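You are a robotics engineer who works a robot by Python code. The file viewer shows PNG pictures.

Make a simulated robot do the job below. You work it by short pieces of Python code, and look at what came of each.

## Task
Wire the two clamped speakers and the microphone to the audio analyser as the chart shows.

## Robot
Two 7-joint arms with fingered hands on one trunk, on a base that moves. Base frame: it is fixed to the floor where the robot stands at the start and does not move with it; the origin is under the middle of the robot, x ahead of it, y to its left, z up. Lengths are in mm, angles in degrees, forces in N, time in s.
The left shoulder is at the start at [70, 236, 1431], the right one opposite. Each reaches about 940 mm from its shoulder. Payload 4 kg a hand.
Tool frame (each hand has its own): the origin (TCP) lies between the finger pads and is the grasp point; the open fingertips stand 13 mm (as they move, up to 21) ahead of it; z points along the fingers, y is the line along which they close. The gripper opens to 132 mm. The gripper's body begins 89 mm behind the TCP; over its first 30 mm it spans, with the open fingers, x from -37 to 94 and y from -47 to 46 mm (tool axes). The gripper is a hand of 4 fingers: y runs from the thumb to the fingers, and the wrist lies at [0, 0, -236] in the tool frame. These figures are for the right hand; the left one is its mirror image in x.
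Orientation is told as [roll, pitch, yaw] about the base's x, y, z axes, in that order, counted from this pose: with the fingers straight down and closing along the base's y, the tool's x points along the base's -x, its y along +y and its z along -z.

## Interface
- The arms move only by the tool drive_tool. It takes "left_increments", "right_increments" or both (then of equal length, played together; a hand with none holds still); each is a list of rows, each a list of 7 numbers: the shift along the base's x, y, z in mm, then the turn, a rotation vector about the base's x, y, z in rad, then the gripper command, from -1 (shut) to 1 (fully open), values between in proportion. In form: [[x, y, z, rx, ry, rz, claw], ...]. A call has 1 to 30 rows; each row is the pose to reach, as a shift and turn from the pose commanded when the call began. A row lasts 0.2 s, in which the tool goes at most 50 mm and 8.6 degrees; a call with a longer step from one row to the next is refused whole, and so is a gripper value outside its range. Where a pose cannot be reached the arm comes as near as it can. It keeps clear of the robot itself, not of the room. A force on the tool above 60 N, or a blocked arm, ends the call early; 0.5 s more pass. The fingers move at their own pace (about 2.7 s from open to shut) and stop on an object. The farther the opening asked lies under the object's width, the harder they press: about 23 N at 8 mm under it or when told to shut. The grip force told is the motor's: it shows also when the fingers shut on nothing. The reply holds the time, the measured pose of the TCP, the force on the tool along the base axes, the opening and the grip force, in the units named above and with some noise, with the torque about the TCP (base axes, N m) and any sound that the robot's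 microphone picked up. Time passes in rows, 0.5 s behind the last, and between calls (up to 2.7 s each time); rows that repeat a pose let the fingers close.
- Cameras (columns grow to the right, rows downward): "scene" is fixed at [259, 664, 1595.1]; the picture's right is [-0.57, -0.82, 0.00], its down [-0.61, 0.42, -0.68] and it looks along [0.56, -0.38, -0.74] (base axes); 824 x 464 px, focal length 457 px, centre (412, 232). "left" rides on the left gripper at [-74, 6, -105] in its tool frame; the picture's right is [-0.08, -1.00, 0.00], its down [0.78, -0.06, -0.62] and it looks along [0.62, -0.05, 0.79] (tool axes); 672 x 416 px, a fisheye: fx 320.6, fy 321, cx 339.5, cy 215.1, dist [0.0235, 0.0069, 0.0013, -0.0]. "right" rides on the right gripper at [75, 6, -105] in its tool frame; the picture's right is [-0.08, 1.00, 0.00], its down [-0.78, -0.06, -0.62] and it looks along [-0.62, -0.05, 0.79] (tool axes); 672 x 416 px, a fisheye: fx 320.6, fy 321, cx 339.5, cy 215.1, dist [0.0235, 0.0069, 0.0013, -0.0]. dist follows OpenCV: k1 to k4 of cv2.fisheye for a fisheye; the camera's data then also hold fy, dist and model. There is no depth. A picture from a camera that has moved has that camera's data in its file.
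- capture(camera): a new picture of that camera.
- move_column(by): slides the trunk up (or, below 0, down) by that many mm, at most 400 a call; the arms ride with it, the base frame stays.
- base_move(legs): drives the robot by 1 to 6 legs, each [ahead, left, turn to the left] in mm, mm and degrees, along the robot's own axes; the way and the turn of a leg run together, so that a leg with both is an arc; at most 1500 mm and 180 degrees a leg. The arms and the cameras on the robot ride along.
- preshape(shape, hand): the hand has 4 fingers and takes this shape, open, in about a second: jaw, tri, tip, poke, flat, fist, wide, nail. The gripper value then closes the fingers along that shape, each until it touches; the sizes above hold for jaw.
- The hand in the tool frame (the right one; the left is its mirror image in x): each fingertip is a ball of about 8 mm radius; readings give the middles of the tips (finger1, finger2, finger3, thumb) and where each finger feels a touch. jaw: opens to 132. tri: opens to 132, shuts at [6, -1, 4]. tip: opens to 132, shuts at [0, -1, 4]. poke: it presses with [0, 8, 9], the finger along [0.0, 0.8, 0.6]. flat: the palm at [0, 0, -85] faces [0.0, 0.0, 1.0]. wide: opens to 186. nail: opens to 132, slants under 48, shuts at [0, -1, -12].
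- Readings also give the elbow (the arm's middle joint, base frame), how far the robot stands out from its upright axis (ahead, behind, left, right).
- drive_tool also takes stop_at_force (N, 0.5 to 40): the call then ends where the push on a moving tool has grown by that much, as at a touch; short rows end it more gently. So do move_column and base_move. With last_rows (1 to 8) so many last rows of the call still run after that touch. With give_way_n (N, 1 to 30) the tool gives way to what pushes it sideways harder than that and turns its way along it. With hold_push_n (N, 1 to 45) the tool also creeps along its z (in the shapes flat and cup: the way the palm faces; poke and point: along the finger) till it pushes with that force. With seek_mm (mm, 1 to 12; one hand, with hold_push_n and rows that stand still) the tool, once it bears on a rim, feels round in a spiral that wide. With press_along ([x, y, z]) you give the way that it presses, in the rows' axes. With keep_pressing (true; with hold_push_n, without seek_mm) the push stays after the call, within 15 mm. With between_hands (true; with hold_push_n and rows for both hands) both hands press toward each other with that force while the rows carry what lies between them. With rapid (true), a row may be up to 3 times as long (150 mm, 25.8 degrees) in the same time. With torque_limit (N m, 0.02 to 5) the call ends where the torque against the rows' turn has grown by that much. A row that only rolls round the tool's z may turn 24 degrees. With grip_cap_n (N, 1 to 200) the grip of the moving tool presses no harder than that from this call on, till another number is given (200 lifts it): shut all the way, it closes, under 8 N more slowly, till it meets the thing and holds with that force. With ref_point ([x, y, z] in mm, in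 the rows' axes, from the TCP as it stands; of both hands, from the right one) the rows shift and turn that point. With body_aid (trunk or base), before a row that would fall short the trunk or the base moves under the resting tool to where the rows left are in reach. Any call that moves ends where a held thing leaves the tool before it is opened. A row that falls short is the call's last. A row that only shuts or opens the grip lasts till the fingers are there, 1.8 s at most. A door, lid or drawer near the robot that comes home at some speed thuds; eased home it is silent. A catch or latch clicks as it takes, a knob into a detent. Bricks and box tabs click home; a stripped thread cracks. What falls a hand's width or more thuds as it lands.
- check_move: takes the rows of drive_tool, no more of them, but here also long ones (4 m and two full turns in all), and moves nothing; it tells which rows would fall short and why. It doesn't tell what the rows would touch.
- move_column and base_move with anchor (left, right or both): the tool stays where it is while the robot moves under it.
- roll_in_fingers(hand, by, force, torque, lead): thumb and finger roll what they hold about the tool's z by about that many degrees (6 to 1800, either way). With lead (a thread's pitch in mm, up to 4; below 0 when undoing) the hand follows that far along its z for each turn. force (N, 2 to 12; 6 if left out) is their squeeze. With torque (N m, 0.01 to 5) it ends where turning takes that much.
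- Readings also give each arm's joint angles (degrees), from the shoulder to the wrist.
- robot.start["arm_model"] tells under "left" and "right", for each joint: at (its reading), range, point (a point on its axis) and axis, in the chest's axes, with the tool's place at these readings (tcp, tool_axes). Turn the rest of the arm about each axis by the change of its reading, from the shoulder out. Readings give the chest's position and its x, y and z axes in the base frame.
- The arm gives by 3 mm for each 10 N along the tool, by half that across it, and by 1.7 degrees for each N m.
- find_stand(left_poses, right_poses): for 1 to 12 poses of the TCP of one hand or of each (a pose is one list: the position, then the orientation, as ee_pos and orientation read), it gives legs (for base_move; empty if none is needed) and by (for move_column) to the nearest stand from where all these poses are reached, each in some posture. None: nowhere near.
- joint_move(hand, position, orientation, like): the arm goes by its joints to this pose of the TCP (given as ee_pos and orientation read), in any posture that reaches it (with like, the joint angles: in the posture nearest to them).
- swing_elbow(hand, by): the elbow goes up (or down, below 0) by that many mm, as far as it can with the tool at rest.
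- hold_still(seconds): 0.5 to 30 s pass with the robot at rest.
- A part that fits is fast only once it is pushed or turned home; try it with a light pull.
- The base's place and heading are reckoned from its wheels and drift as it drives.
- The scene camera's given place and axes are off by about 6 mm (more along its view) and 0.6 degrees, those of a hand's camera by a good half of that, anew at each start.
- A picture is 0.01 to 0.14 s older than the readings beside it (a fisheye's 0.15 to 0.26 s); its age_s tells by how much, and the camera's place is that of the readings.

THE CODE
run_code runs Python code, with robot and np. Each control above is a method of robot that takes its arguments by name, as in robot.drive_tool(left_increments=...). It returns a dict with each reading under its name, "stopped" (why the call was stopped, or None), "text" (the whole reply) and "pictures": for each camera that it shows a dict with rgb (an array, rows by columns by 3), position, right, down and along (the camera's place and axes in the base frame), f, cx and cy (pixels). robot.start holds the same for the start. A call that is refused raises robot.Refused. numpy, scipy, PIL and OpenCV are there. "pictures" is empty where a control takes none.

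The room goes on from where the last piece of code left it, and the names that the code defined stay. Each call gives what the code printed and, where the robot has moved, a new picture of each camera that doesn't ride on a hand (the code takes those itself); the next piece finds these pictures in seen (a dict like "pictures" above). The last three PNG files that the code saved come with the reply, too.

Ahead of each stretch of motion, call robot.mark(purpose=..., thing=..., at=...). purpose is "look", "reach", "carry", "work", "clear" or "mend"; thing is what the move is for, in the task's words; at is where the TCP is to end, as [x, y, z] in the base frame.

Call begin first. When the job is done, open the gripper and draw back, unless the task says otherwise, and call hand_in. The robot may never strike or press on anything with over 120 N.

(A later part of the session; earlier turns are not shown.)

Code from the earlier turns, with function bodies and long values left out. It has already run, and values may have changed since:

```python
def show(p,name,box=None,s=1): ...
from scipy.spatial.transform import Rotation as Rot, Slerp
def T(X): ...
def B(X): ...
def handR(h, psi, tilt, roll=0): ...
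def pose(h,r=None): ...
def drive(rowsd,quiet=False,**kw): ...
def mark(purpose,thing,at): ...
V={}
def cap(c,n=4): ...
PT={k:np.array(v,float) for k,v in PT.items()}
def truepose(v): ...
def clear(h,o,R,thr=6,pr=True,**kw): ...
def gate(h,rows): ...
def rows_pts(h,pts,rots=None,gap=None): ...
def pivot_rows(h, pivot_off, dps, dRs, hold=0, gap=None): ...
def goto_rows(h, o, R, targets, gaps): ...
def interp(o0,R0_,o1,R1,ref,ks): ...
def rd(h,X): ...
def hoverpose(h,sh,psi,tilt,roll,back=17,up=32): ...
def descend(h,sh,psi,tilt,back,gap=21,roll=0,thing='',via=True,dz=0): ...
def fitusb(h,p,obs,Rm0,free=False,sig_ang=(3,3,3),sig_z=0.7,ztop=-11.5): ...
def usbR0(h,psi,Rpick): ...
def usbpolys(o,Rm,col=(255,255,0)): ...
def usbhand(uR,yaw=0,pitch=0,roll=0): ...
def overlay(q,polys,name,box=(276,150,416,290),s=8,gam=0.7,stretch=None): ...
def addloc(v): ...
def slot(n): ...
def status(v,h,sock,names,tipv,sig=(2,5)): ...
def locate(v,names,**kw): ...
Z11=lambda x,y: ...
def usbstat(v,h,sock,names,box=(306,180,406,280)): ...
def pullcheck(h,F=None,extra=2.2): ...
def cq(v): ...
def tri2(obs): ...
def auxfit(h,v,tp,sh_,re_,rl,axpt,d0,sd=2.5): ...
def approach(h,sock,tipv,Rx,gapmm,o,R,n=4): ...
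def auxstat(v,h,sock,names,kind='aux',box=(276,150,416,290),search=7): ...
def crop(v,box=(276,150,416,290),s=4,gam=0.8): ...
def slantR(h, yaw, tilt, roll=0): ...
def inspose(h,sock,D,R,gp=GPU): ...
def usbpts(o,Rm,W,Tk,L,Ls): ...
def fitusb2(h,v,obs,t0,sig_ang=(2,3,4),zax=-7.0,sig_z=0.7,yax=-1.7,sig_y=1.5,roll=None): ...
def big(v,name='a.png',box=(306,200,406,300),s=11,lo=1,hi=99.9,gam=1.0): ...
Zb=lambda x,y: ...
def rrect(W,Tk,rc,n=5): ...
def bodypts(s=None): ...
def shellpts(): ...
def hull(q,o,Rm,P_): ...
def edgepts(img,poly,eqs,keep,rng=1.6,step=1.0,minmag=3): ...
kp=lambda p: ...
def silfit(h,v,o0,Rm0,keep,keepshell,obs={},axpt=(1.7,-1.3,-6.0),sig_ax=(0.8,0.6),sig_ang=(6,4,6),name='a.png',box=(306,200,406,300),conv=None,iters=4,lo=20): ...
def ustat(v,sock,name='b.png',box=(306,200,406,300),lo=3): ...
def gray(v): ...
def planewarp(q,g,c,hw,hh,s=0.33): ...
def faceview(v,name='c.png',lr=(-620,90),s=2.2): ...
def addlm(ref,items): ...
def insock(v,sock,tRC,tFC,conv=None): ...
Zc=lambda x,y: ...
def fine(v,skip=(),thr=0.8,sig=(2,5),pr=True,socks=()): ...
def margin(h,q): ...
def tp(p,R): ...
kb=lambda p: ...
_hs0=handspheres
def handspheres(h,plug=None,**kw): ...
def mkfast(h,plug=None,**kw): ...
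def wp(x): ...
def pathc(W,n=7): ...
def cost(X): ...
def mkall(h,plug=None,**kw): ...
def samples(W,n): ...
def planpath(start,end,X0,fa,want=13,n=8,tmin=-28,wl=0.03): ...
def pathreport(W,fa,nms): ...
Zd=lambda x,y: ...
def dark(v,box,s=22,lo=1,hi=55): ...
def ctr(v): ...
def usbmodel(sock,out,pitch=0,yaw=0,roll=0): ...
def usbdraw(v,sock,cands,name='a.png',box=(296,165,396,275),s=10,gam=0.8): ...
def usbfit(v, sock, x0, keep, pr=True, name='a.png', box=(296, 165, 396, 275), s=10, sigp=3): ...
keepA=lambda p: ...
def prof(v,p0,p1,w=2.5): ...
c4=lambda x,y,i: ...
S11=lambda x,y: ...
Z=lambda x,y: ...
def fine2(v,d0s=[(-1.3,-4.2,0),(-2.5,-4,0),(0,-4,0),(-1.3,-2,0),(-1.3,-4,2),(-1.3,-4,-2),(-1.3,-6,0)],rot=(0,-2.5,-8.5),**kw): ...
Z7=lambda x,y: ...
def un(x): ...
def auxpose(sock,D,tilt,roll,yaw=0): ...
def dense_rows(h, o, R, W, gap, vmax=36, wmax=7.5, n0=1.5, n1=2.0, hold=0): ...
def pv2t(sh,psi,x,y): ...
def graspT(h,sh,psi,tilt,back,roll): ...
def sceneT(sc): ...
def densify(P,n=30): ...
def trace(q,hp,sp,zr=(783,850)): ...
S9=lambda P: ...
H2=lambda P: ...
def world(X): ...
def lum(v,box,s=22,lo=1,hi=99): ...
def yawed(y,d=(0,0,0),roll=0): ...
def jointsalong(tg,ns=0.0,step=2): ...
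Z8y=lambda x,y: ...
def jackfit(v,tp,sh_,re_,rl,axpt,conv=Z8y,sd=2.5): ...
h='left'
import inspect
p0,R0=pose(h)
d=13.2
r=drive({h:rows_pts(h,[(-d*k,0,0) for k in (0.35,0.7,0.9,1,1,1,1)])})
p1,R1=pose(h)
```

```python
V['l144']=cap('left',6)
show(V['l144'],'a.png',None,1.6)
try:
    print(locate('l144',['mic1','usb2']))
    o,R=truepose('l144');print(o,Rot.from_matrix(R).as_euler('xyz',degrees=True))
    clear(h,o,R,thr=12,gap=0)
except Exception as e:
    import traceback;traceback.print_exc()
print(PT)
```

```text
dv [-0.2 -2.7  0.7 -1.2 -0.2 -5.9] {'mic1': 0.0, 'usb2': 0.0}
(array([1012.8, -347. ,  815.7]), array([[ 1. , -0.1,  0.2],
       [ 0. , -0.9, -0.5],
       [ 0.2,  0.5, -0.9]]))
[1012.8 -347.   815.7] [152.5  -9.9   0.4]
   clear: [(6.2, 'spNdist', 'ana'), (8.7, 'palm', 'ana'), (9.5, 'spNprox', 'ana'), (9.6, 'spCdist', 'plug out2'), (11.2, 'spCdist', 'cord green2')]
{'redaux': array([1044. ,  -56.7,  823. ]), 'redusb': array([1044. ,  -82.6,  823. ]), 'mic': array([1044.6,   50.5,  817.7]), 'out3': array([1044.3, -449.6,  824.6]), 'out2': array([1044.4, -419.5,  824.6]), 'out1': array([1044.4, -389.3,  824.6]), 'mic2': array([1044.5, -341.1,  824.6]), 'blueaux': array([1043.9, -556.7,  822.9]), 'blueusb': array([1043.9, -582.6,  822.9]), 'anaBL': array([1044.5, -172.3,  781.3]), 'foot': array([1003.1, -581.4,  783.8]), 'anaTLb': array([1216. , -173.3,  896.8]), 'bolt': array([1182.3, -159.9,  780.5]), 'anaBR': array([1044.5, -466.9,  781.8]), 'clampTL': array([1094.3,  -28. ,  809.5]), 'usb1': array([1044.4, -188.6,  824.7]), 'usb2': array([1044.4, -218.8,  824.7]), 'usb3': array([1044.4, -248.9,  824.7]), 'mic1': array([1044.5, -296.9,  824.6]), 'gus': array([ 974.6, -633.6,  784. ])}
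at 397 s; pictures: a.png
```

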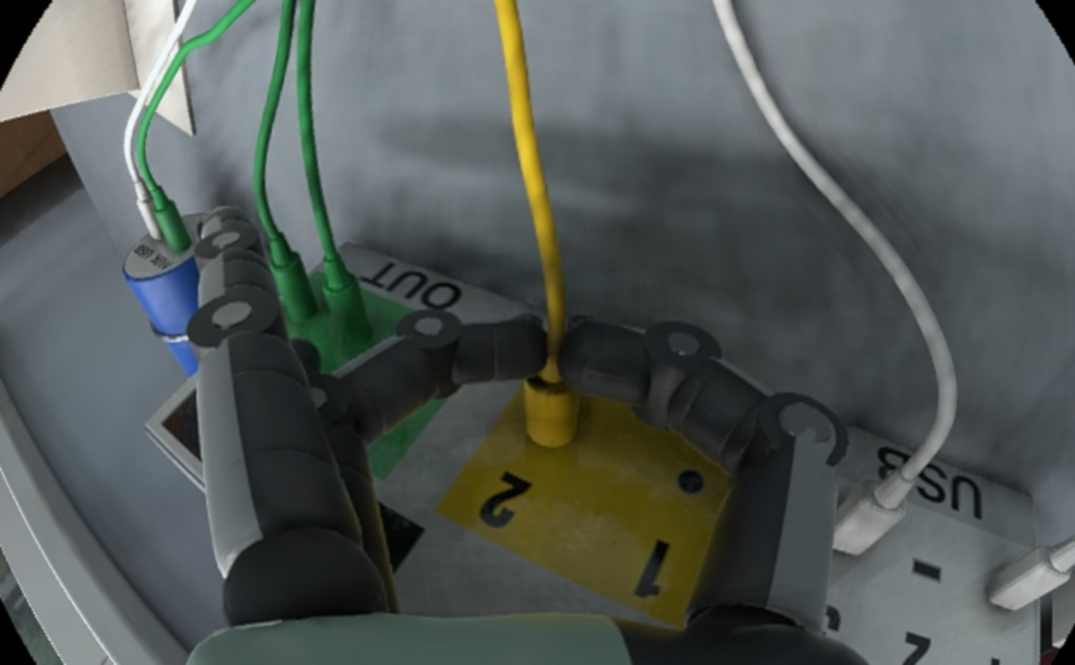

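```python
o,R=truepose('l144')
oc=o+np.array([-1.0,0,0])
up=-R[:,2]
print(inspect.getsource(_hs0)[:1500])
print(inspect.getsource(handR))
W=[(o+np.array([-2,0,0])+4*up,R),(o+np.array([-7,0,0])+14*up,R),(o+np.array([-18,0,0])+34*up,R),
   (o+np.array([-45,0,0])+80*up,R),wp((905,-285,975,0,11,-15))]
tg=[(oc,R),(oc,R)]+[W[0],W[1]]+dense_rows(h,W[1][0],R,W[2:],0,vmax=32,n0=1.3,n1=2.2,hold=0)
n=len(tg);print(n)
gaps=[12,20,20,22]+list(np.minimum(132,22+np.arange(1,n-3)*14))
print(gaps)
for (p,Rx),g in zip(tg,gaps):
    print(p,g,end=' ');clear(h,p,Rx,thr=12,gap=g)
jointsalong(tg)
```

```text
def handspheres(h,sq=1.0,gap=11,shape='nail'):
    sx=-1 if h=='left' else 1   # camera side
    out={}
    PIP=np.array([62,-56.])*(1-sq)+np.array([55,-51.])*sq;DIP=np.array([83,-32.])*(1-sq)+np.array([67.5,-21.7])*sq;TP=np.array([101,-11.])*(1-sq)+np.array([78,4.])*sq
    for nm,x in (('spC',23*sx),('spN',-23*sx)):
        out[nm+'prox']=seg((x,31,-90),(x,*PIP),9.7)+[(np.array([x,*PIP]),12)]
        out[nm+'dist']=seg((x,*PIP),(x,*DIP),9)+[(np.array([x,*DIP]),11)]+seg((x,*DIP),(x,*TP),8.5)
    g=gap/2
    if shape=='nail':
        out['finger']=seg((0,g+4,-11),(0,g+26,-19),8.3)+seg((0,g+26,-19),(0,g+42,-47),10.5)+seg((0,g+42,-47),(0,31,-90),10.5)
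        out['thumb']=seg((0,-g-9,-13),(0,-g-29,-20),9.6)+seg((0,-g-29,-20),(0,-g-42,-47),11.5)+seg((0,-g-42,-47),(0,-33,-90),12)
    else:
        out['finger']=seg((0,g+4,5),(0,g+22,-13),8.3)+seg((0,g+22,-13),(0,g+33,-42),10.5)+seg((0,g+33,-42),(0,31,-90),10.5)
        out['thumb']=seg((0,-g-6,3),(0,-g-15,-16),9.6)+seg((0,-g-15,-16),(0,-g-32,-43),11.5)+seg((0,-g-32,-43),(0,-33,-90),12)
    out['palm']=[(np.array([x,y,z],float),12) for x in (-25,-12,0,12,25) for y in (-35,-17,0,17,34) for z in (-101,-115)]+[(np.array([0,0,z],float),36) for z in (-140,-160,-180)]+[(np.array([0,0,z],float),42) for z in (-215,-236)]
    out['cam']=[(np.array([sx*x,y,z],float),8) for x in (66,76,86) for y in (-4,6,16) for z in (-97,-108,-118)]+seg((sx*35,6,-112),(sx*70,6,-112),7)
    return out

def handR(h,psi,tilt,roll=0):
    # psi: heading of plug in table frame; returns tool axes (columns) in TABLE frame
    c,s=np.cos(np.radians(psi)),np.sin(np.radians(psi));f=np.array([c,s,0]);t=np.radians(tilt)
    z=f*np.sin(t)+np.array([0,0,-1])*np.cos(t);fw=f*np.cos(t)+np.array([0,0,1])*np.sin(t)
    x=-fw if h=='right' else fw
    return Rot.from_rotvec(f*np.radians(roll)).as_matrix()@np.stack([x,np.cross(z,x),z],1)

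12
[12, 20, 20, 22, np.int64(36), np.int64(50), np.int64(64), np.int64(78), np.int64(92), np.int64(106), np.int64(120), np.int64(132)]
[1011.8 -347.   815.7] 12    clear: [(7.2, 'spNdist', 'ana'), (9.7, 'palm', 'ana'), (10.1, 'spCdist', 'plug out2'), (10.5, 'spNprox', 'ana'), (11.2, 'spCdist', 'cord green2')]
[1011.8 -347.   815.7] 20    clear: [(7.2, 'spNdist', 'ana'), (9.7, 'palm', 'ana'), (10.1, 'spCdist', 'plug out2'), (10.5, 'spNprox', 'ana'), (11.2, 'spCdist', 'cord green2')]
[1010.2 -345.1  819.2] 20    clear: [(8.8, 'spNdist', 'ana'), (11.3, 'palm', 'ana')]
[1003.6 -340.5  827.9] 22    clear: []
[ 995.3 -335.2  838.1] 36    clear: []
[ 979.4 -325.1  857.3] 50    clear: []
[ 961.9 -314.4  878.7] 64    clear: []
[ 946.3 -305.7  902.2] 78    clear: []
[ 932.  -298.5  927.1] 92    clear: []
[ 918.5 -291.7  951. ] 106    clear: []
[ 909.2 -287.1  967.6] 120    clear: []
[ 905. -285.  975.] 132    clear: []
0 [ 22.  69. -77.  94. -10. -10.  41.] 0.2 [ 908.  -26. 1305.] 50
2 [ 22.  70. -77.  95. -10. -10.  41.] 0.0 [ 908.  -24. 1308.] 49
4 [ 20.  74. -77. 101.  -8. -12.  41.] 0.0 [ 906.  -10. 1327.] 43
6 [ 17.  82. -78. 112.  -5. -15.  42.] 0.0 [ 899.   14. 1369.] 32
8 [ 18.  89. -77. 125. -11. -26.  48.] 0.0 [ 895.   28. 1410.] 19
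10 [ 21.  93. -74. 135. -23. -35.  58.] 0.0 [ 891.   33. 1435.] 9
at 397 s; pictures: none, as the robot has not moved
```

```python
W=[(o+np.array([-2,0,0])+4*up,R),(o+np.array([-7,0,0])+14*up,R),(o+np.array([-18,0,0])+34*up,R),
   (o+np.array([-45,0,0])+80*up,R),wp((910,-295,958,0,11,-24))]
tg=[(oc,R),(oc,R)]+[W[0],W[1]]+dense_rows(h,W[1][0],R,W[2:],0,vmax=24,n0=1.3,n1=2.5,hold=0)
n=len(tg);print(n)
gaps=[20,20,20,22]+[float(x) for x in np.linspace(22,132,n-3)[1:]]
worst=jointsalong(tg);print('worst',worst)
bad=[c for (p,Rx),g in zip(tg[3:],gaps[3:]) for c in clear(h,p,Rx,thr=8,gap=g,pr=False)]
print(bad)
rows=goto_rows(h,oc,R,tg,gaps)
gate(h,rows)
assert worst>8 and not bad
mark('clear','MIC 2 plug',tg[-1][0])
r=drive({h:rows})
print(r['text'][:600])
```

```text
14
0 [ 22.  69. -77.  94. -10. -10.  41.] 0.2 [ 908.  -26. 1305.] 50
2 [ 22.  70. -77.  95. -10. -10.  41.] 0.0 [ 908.  -24. 1308.] 49
4 [ 21.  73. -77. 100.  -9. -12.  41.] 0.2 [ 906.  -12. 1324.] 44
6 [ 19.  79. -78. 108.  -6. -14.  42.] 0.0 [ 902.    6. 1352.] 36
8 [ 17.  84. -78. 116.  -4. -17.  42.] 0.0 [ 897.   20. 1383.] 28
10 [ 17.  89. -78. 125.  -4. -23.  45.] 0.0 [ 893.   30. 1413.] 19
12 [ 16.  93. -78. 131.  -4. -27.  47.] 0.1 [ 888.   36. 1436.] 13
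worst 12.0
[]
left t 401.2 pos [ 910.6 -290.9  959.7] F [0.2 0.8 0.3] M [-1. -1. -2.] gap 61.0 grip 0.3 q [ 15.  95. -78. 134.  -2. -28.  46.] elb [ 892.   39. 1441.]
  | left joints allow a turn about the tool's z of: [220.0, -120.0]
time_s: 401.2
left_ee_pos: [906.1, 304.6, 959.7]
left_orientation: [24.5, 10.3, -139.1]
left_force: [-0.3, 0.8, 0.3]
left_moment: [0.0, -0.01, -0.02]
left_finger_gap: 61.0
left_finger_force: 0.3
left_shape: nail
left_fingertips: [[-22.6, 98.0, -8.4], [0.3, 43.3, 3.4], [23.1, 102.4, -12.3], [0.6, -43.6, 0.4]]
left_joint angles: [14.8, 95.0, -78.5, 133.6, -1.9, -28.0, 46.5]
left_elbow: [695.7, 559.7, 1440.8]
right_ee_pos: [958.8, -322.6, 1014.1]
right_orientation: [-0.2, -25.1, 6.7]
right_force: [0.7, 0.4, 0.2]
right_moment: [0.01, 0.03, -0.01]
right_finger_gap: 131.7
right_finger_force: 0.1
rig
at 401 s; pictures: scene
```

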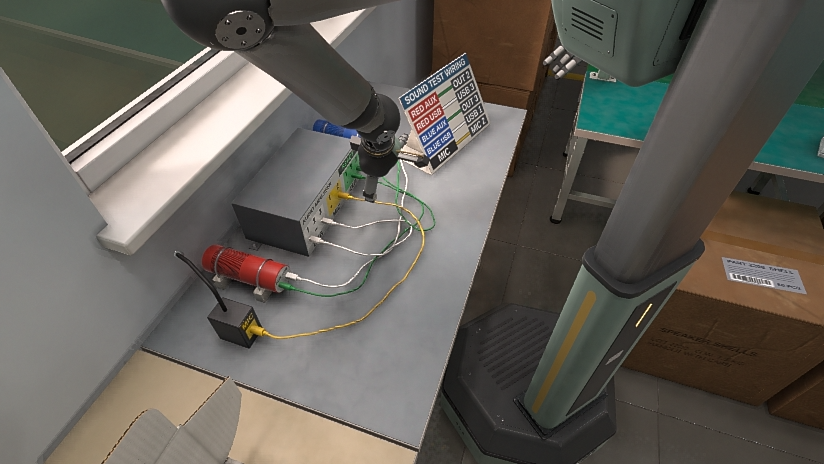

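```python
V['l145']=cap('left',8)
show(V['l145'],'a.png',None,2.0)
sc=cap('scene',10)
show(sc,'b.png',(160,40,520,370),3.5)
rr=cap('right',6)
show(rr,'c.png',None,2.0)
```

```text
at 402 s; pictures: a.png, b.png, c.png
```

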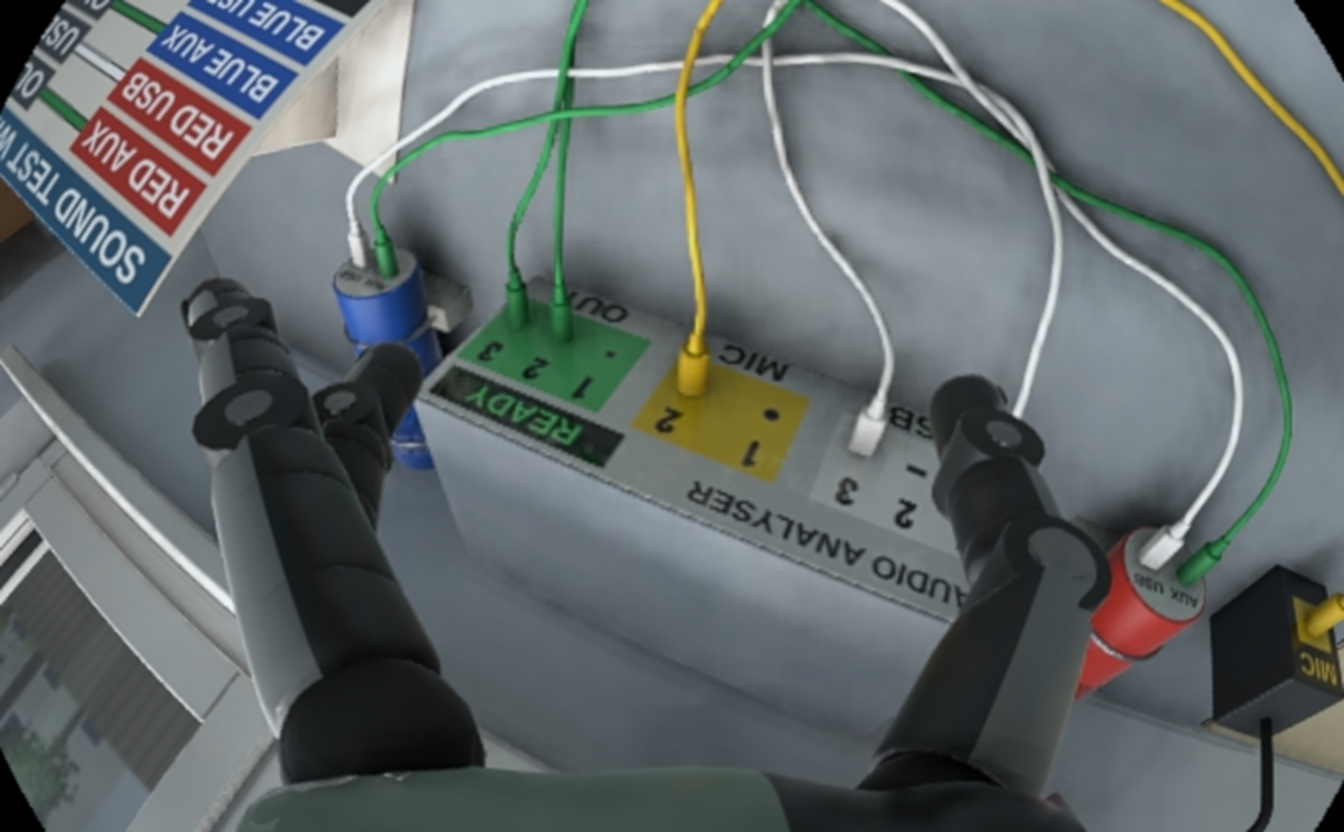

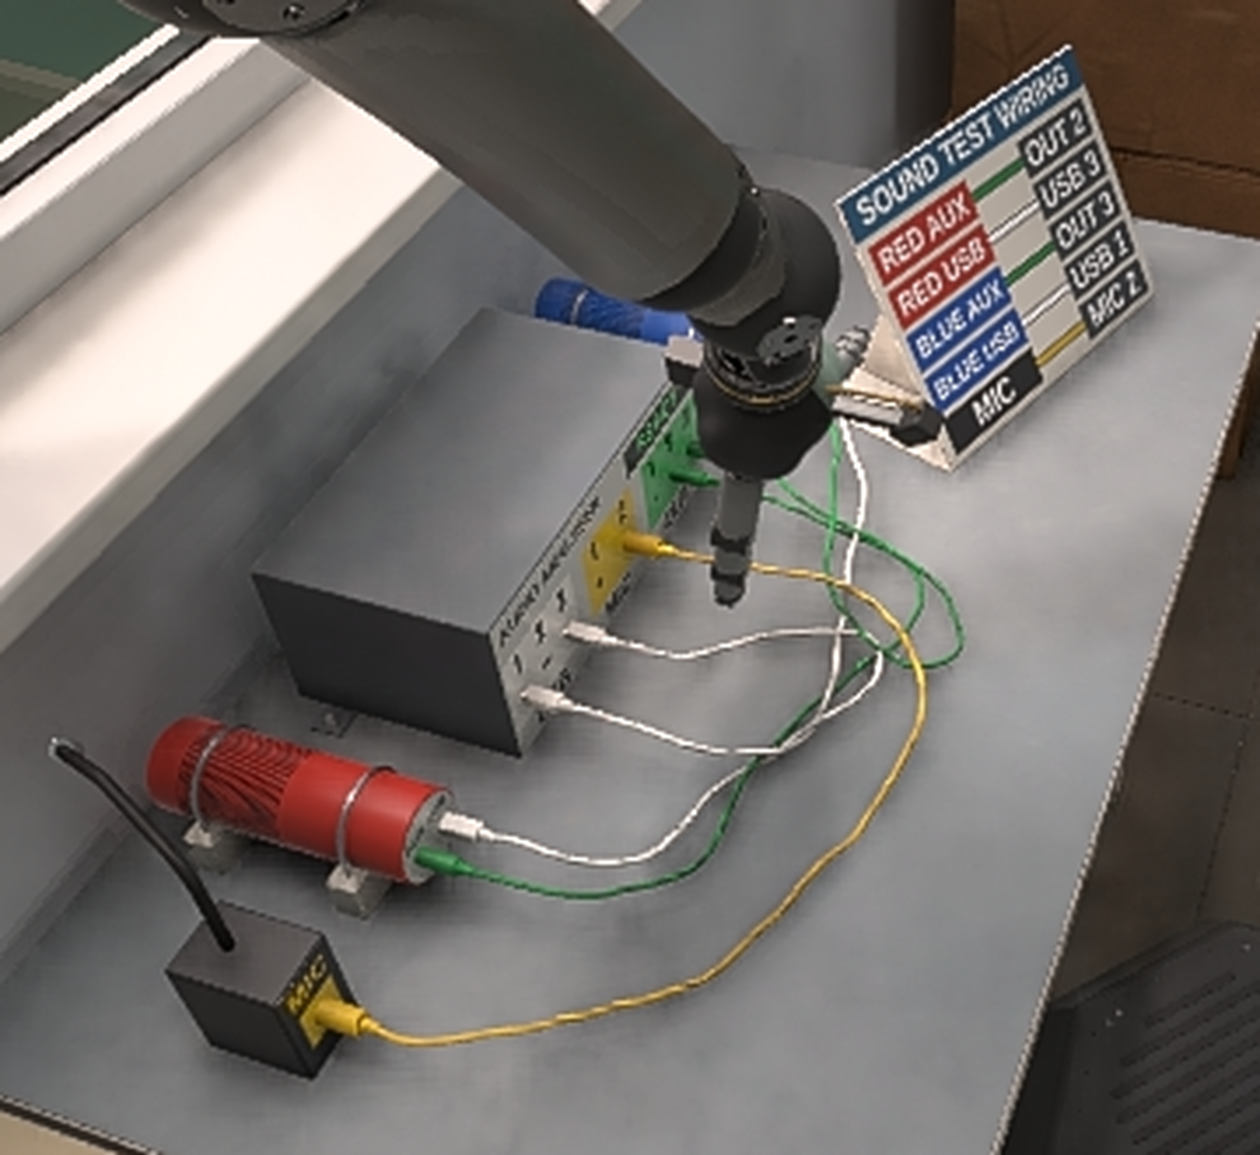

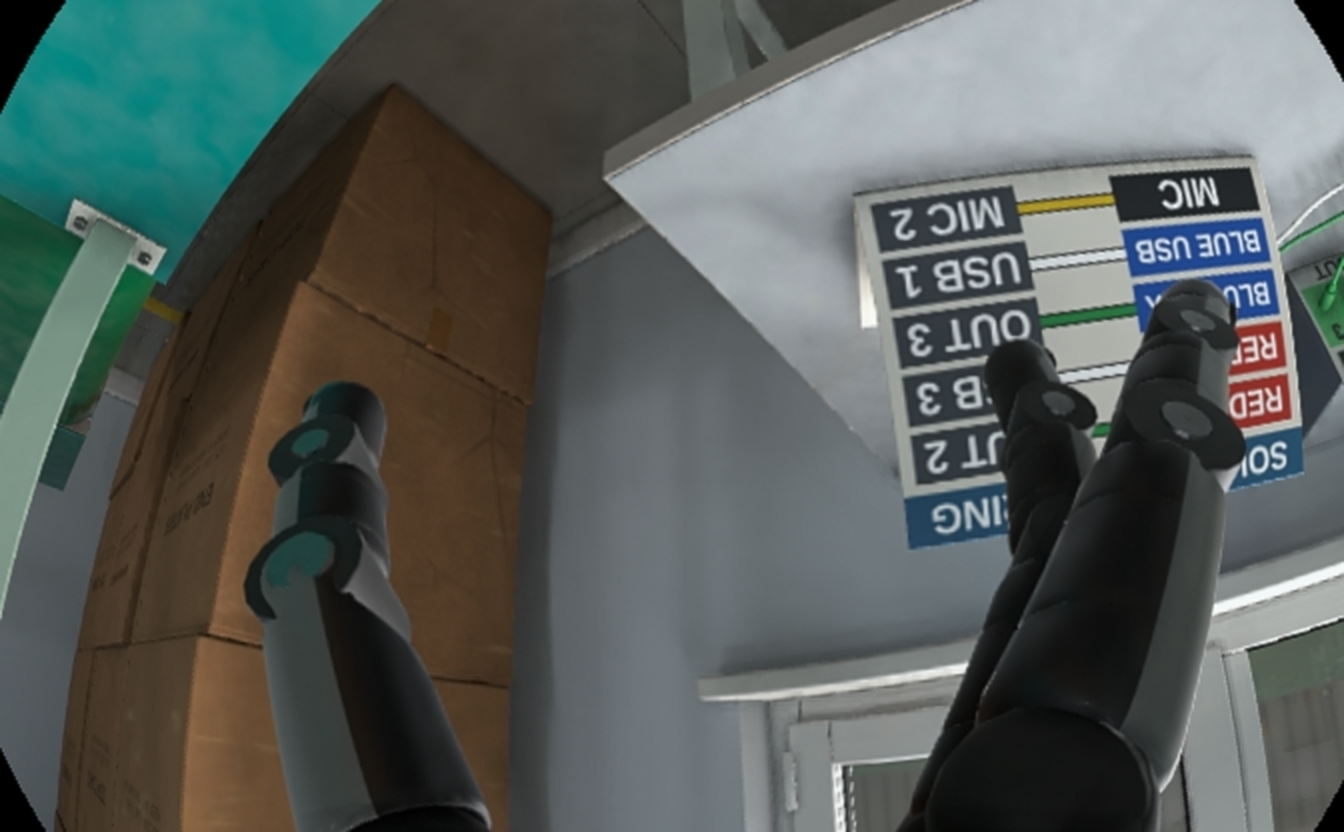

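```python
s0=robot.start['pictures']['scene']['rgb']
im=np.vstack([s0,sc['rgb']])
show(im,'a.png',None,1.5)
c=robot.capture(camera='left')
print({k:v for k,v in c.items() if k not in('pictures','text')})
print(c['text'][:900])
show(c['pictures']['left'],'b.png',None,2.0)
```

```text
{'stopped': None, 'taken': ''}
taken
at 402 s; pictures: a.png, b.png
```

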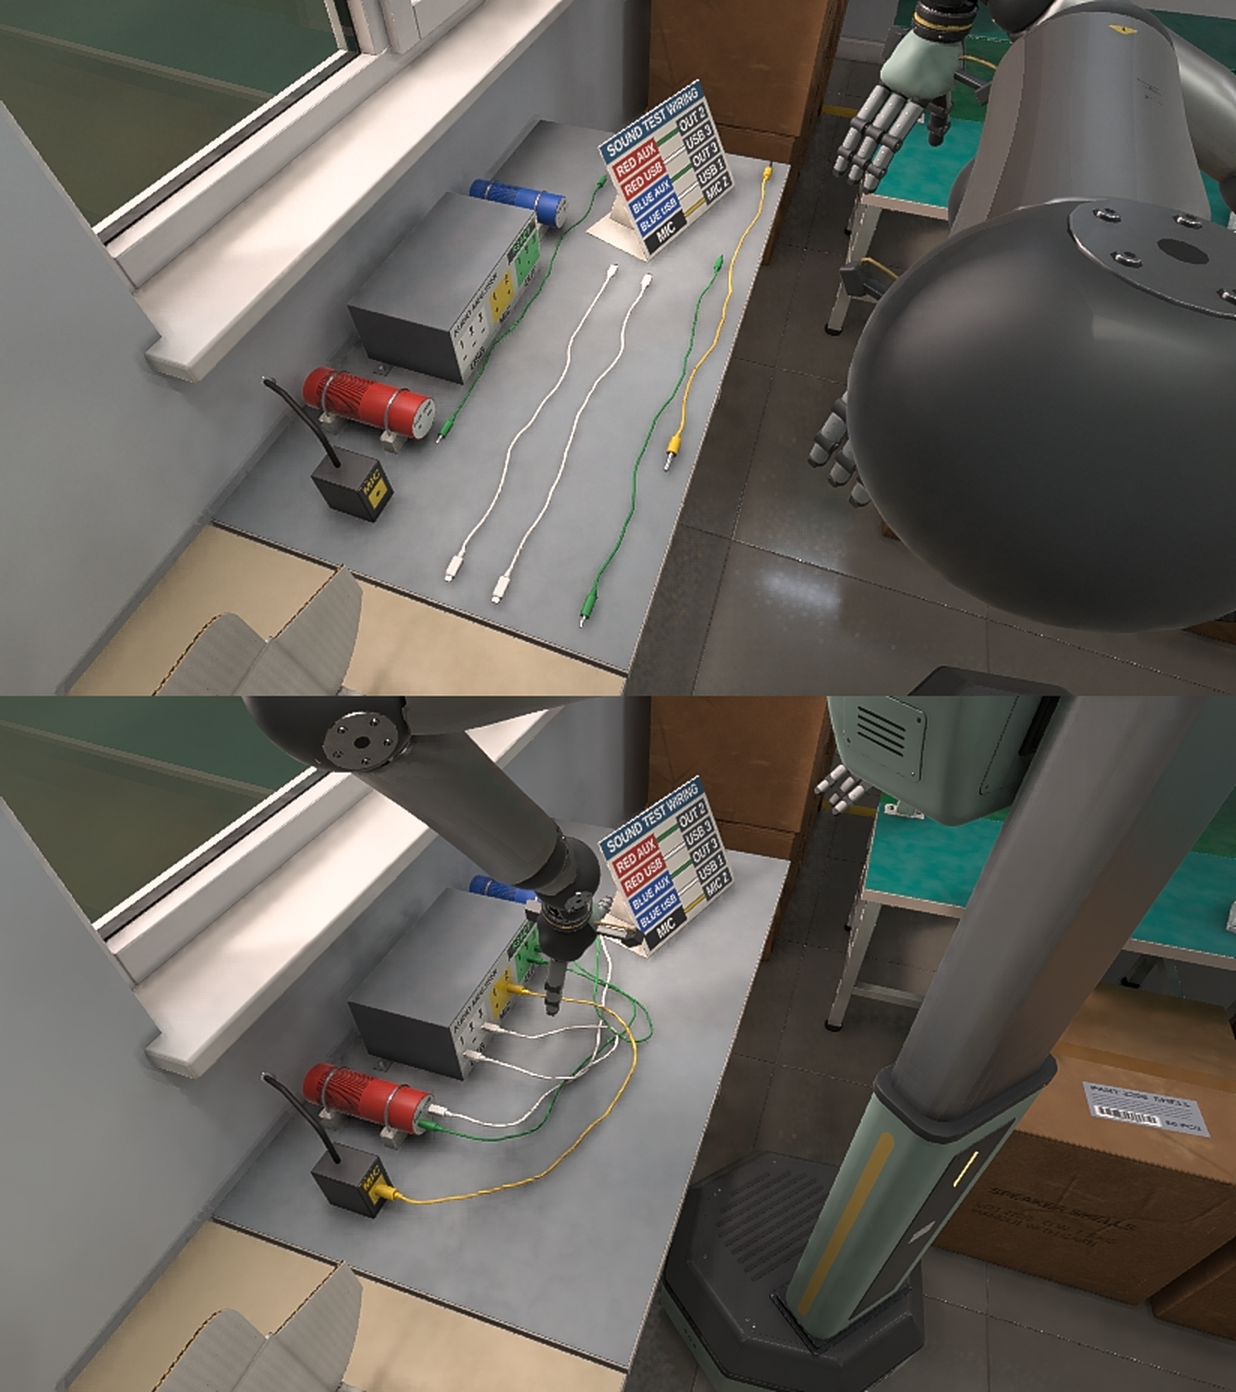

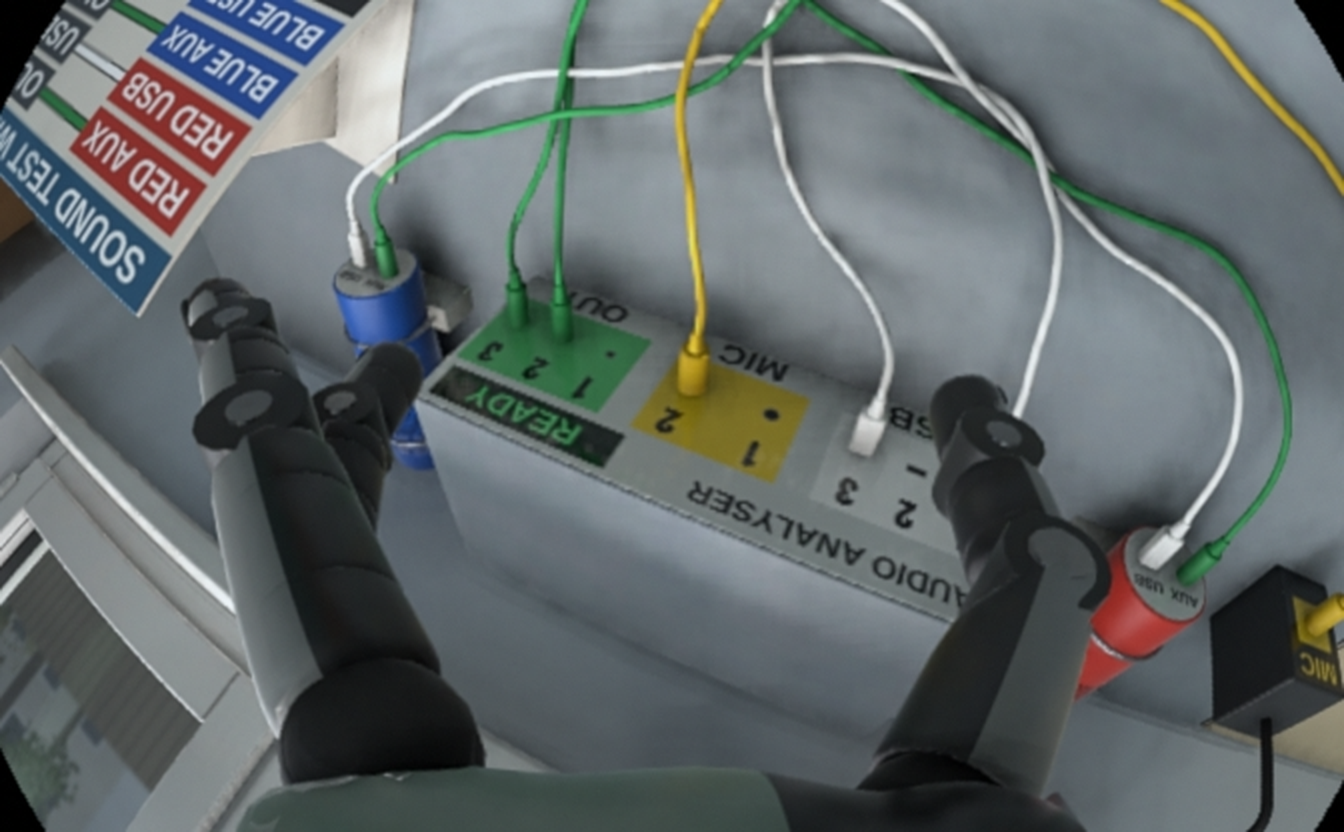

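Request:
hand_in()

```text
Handed in.
```

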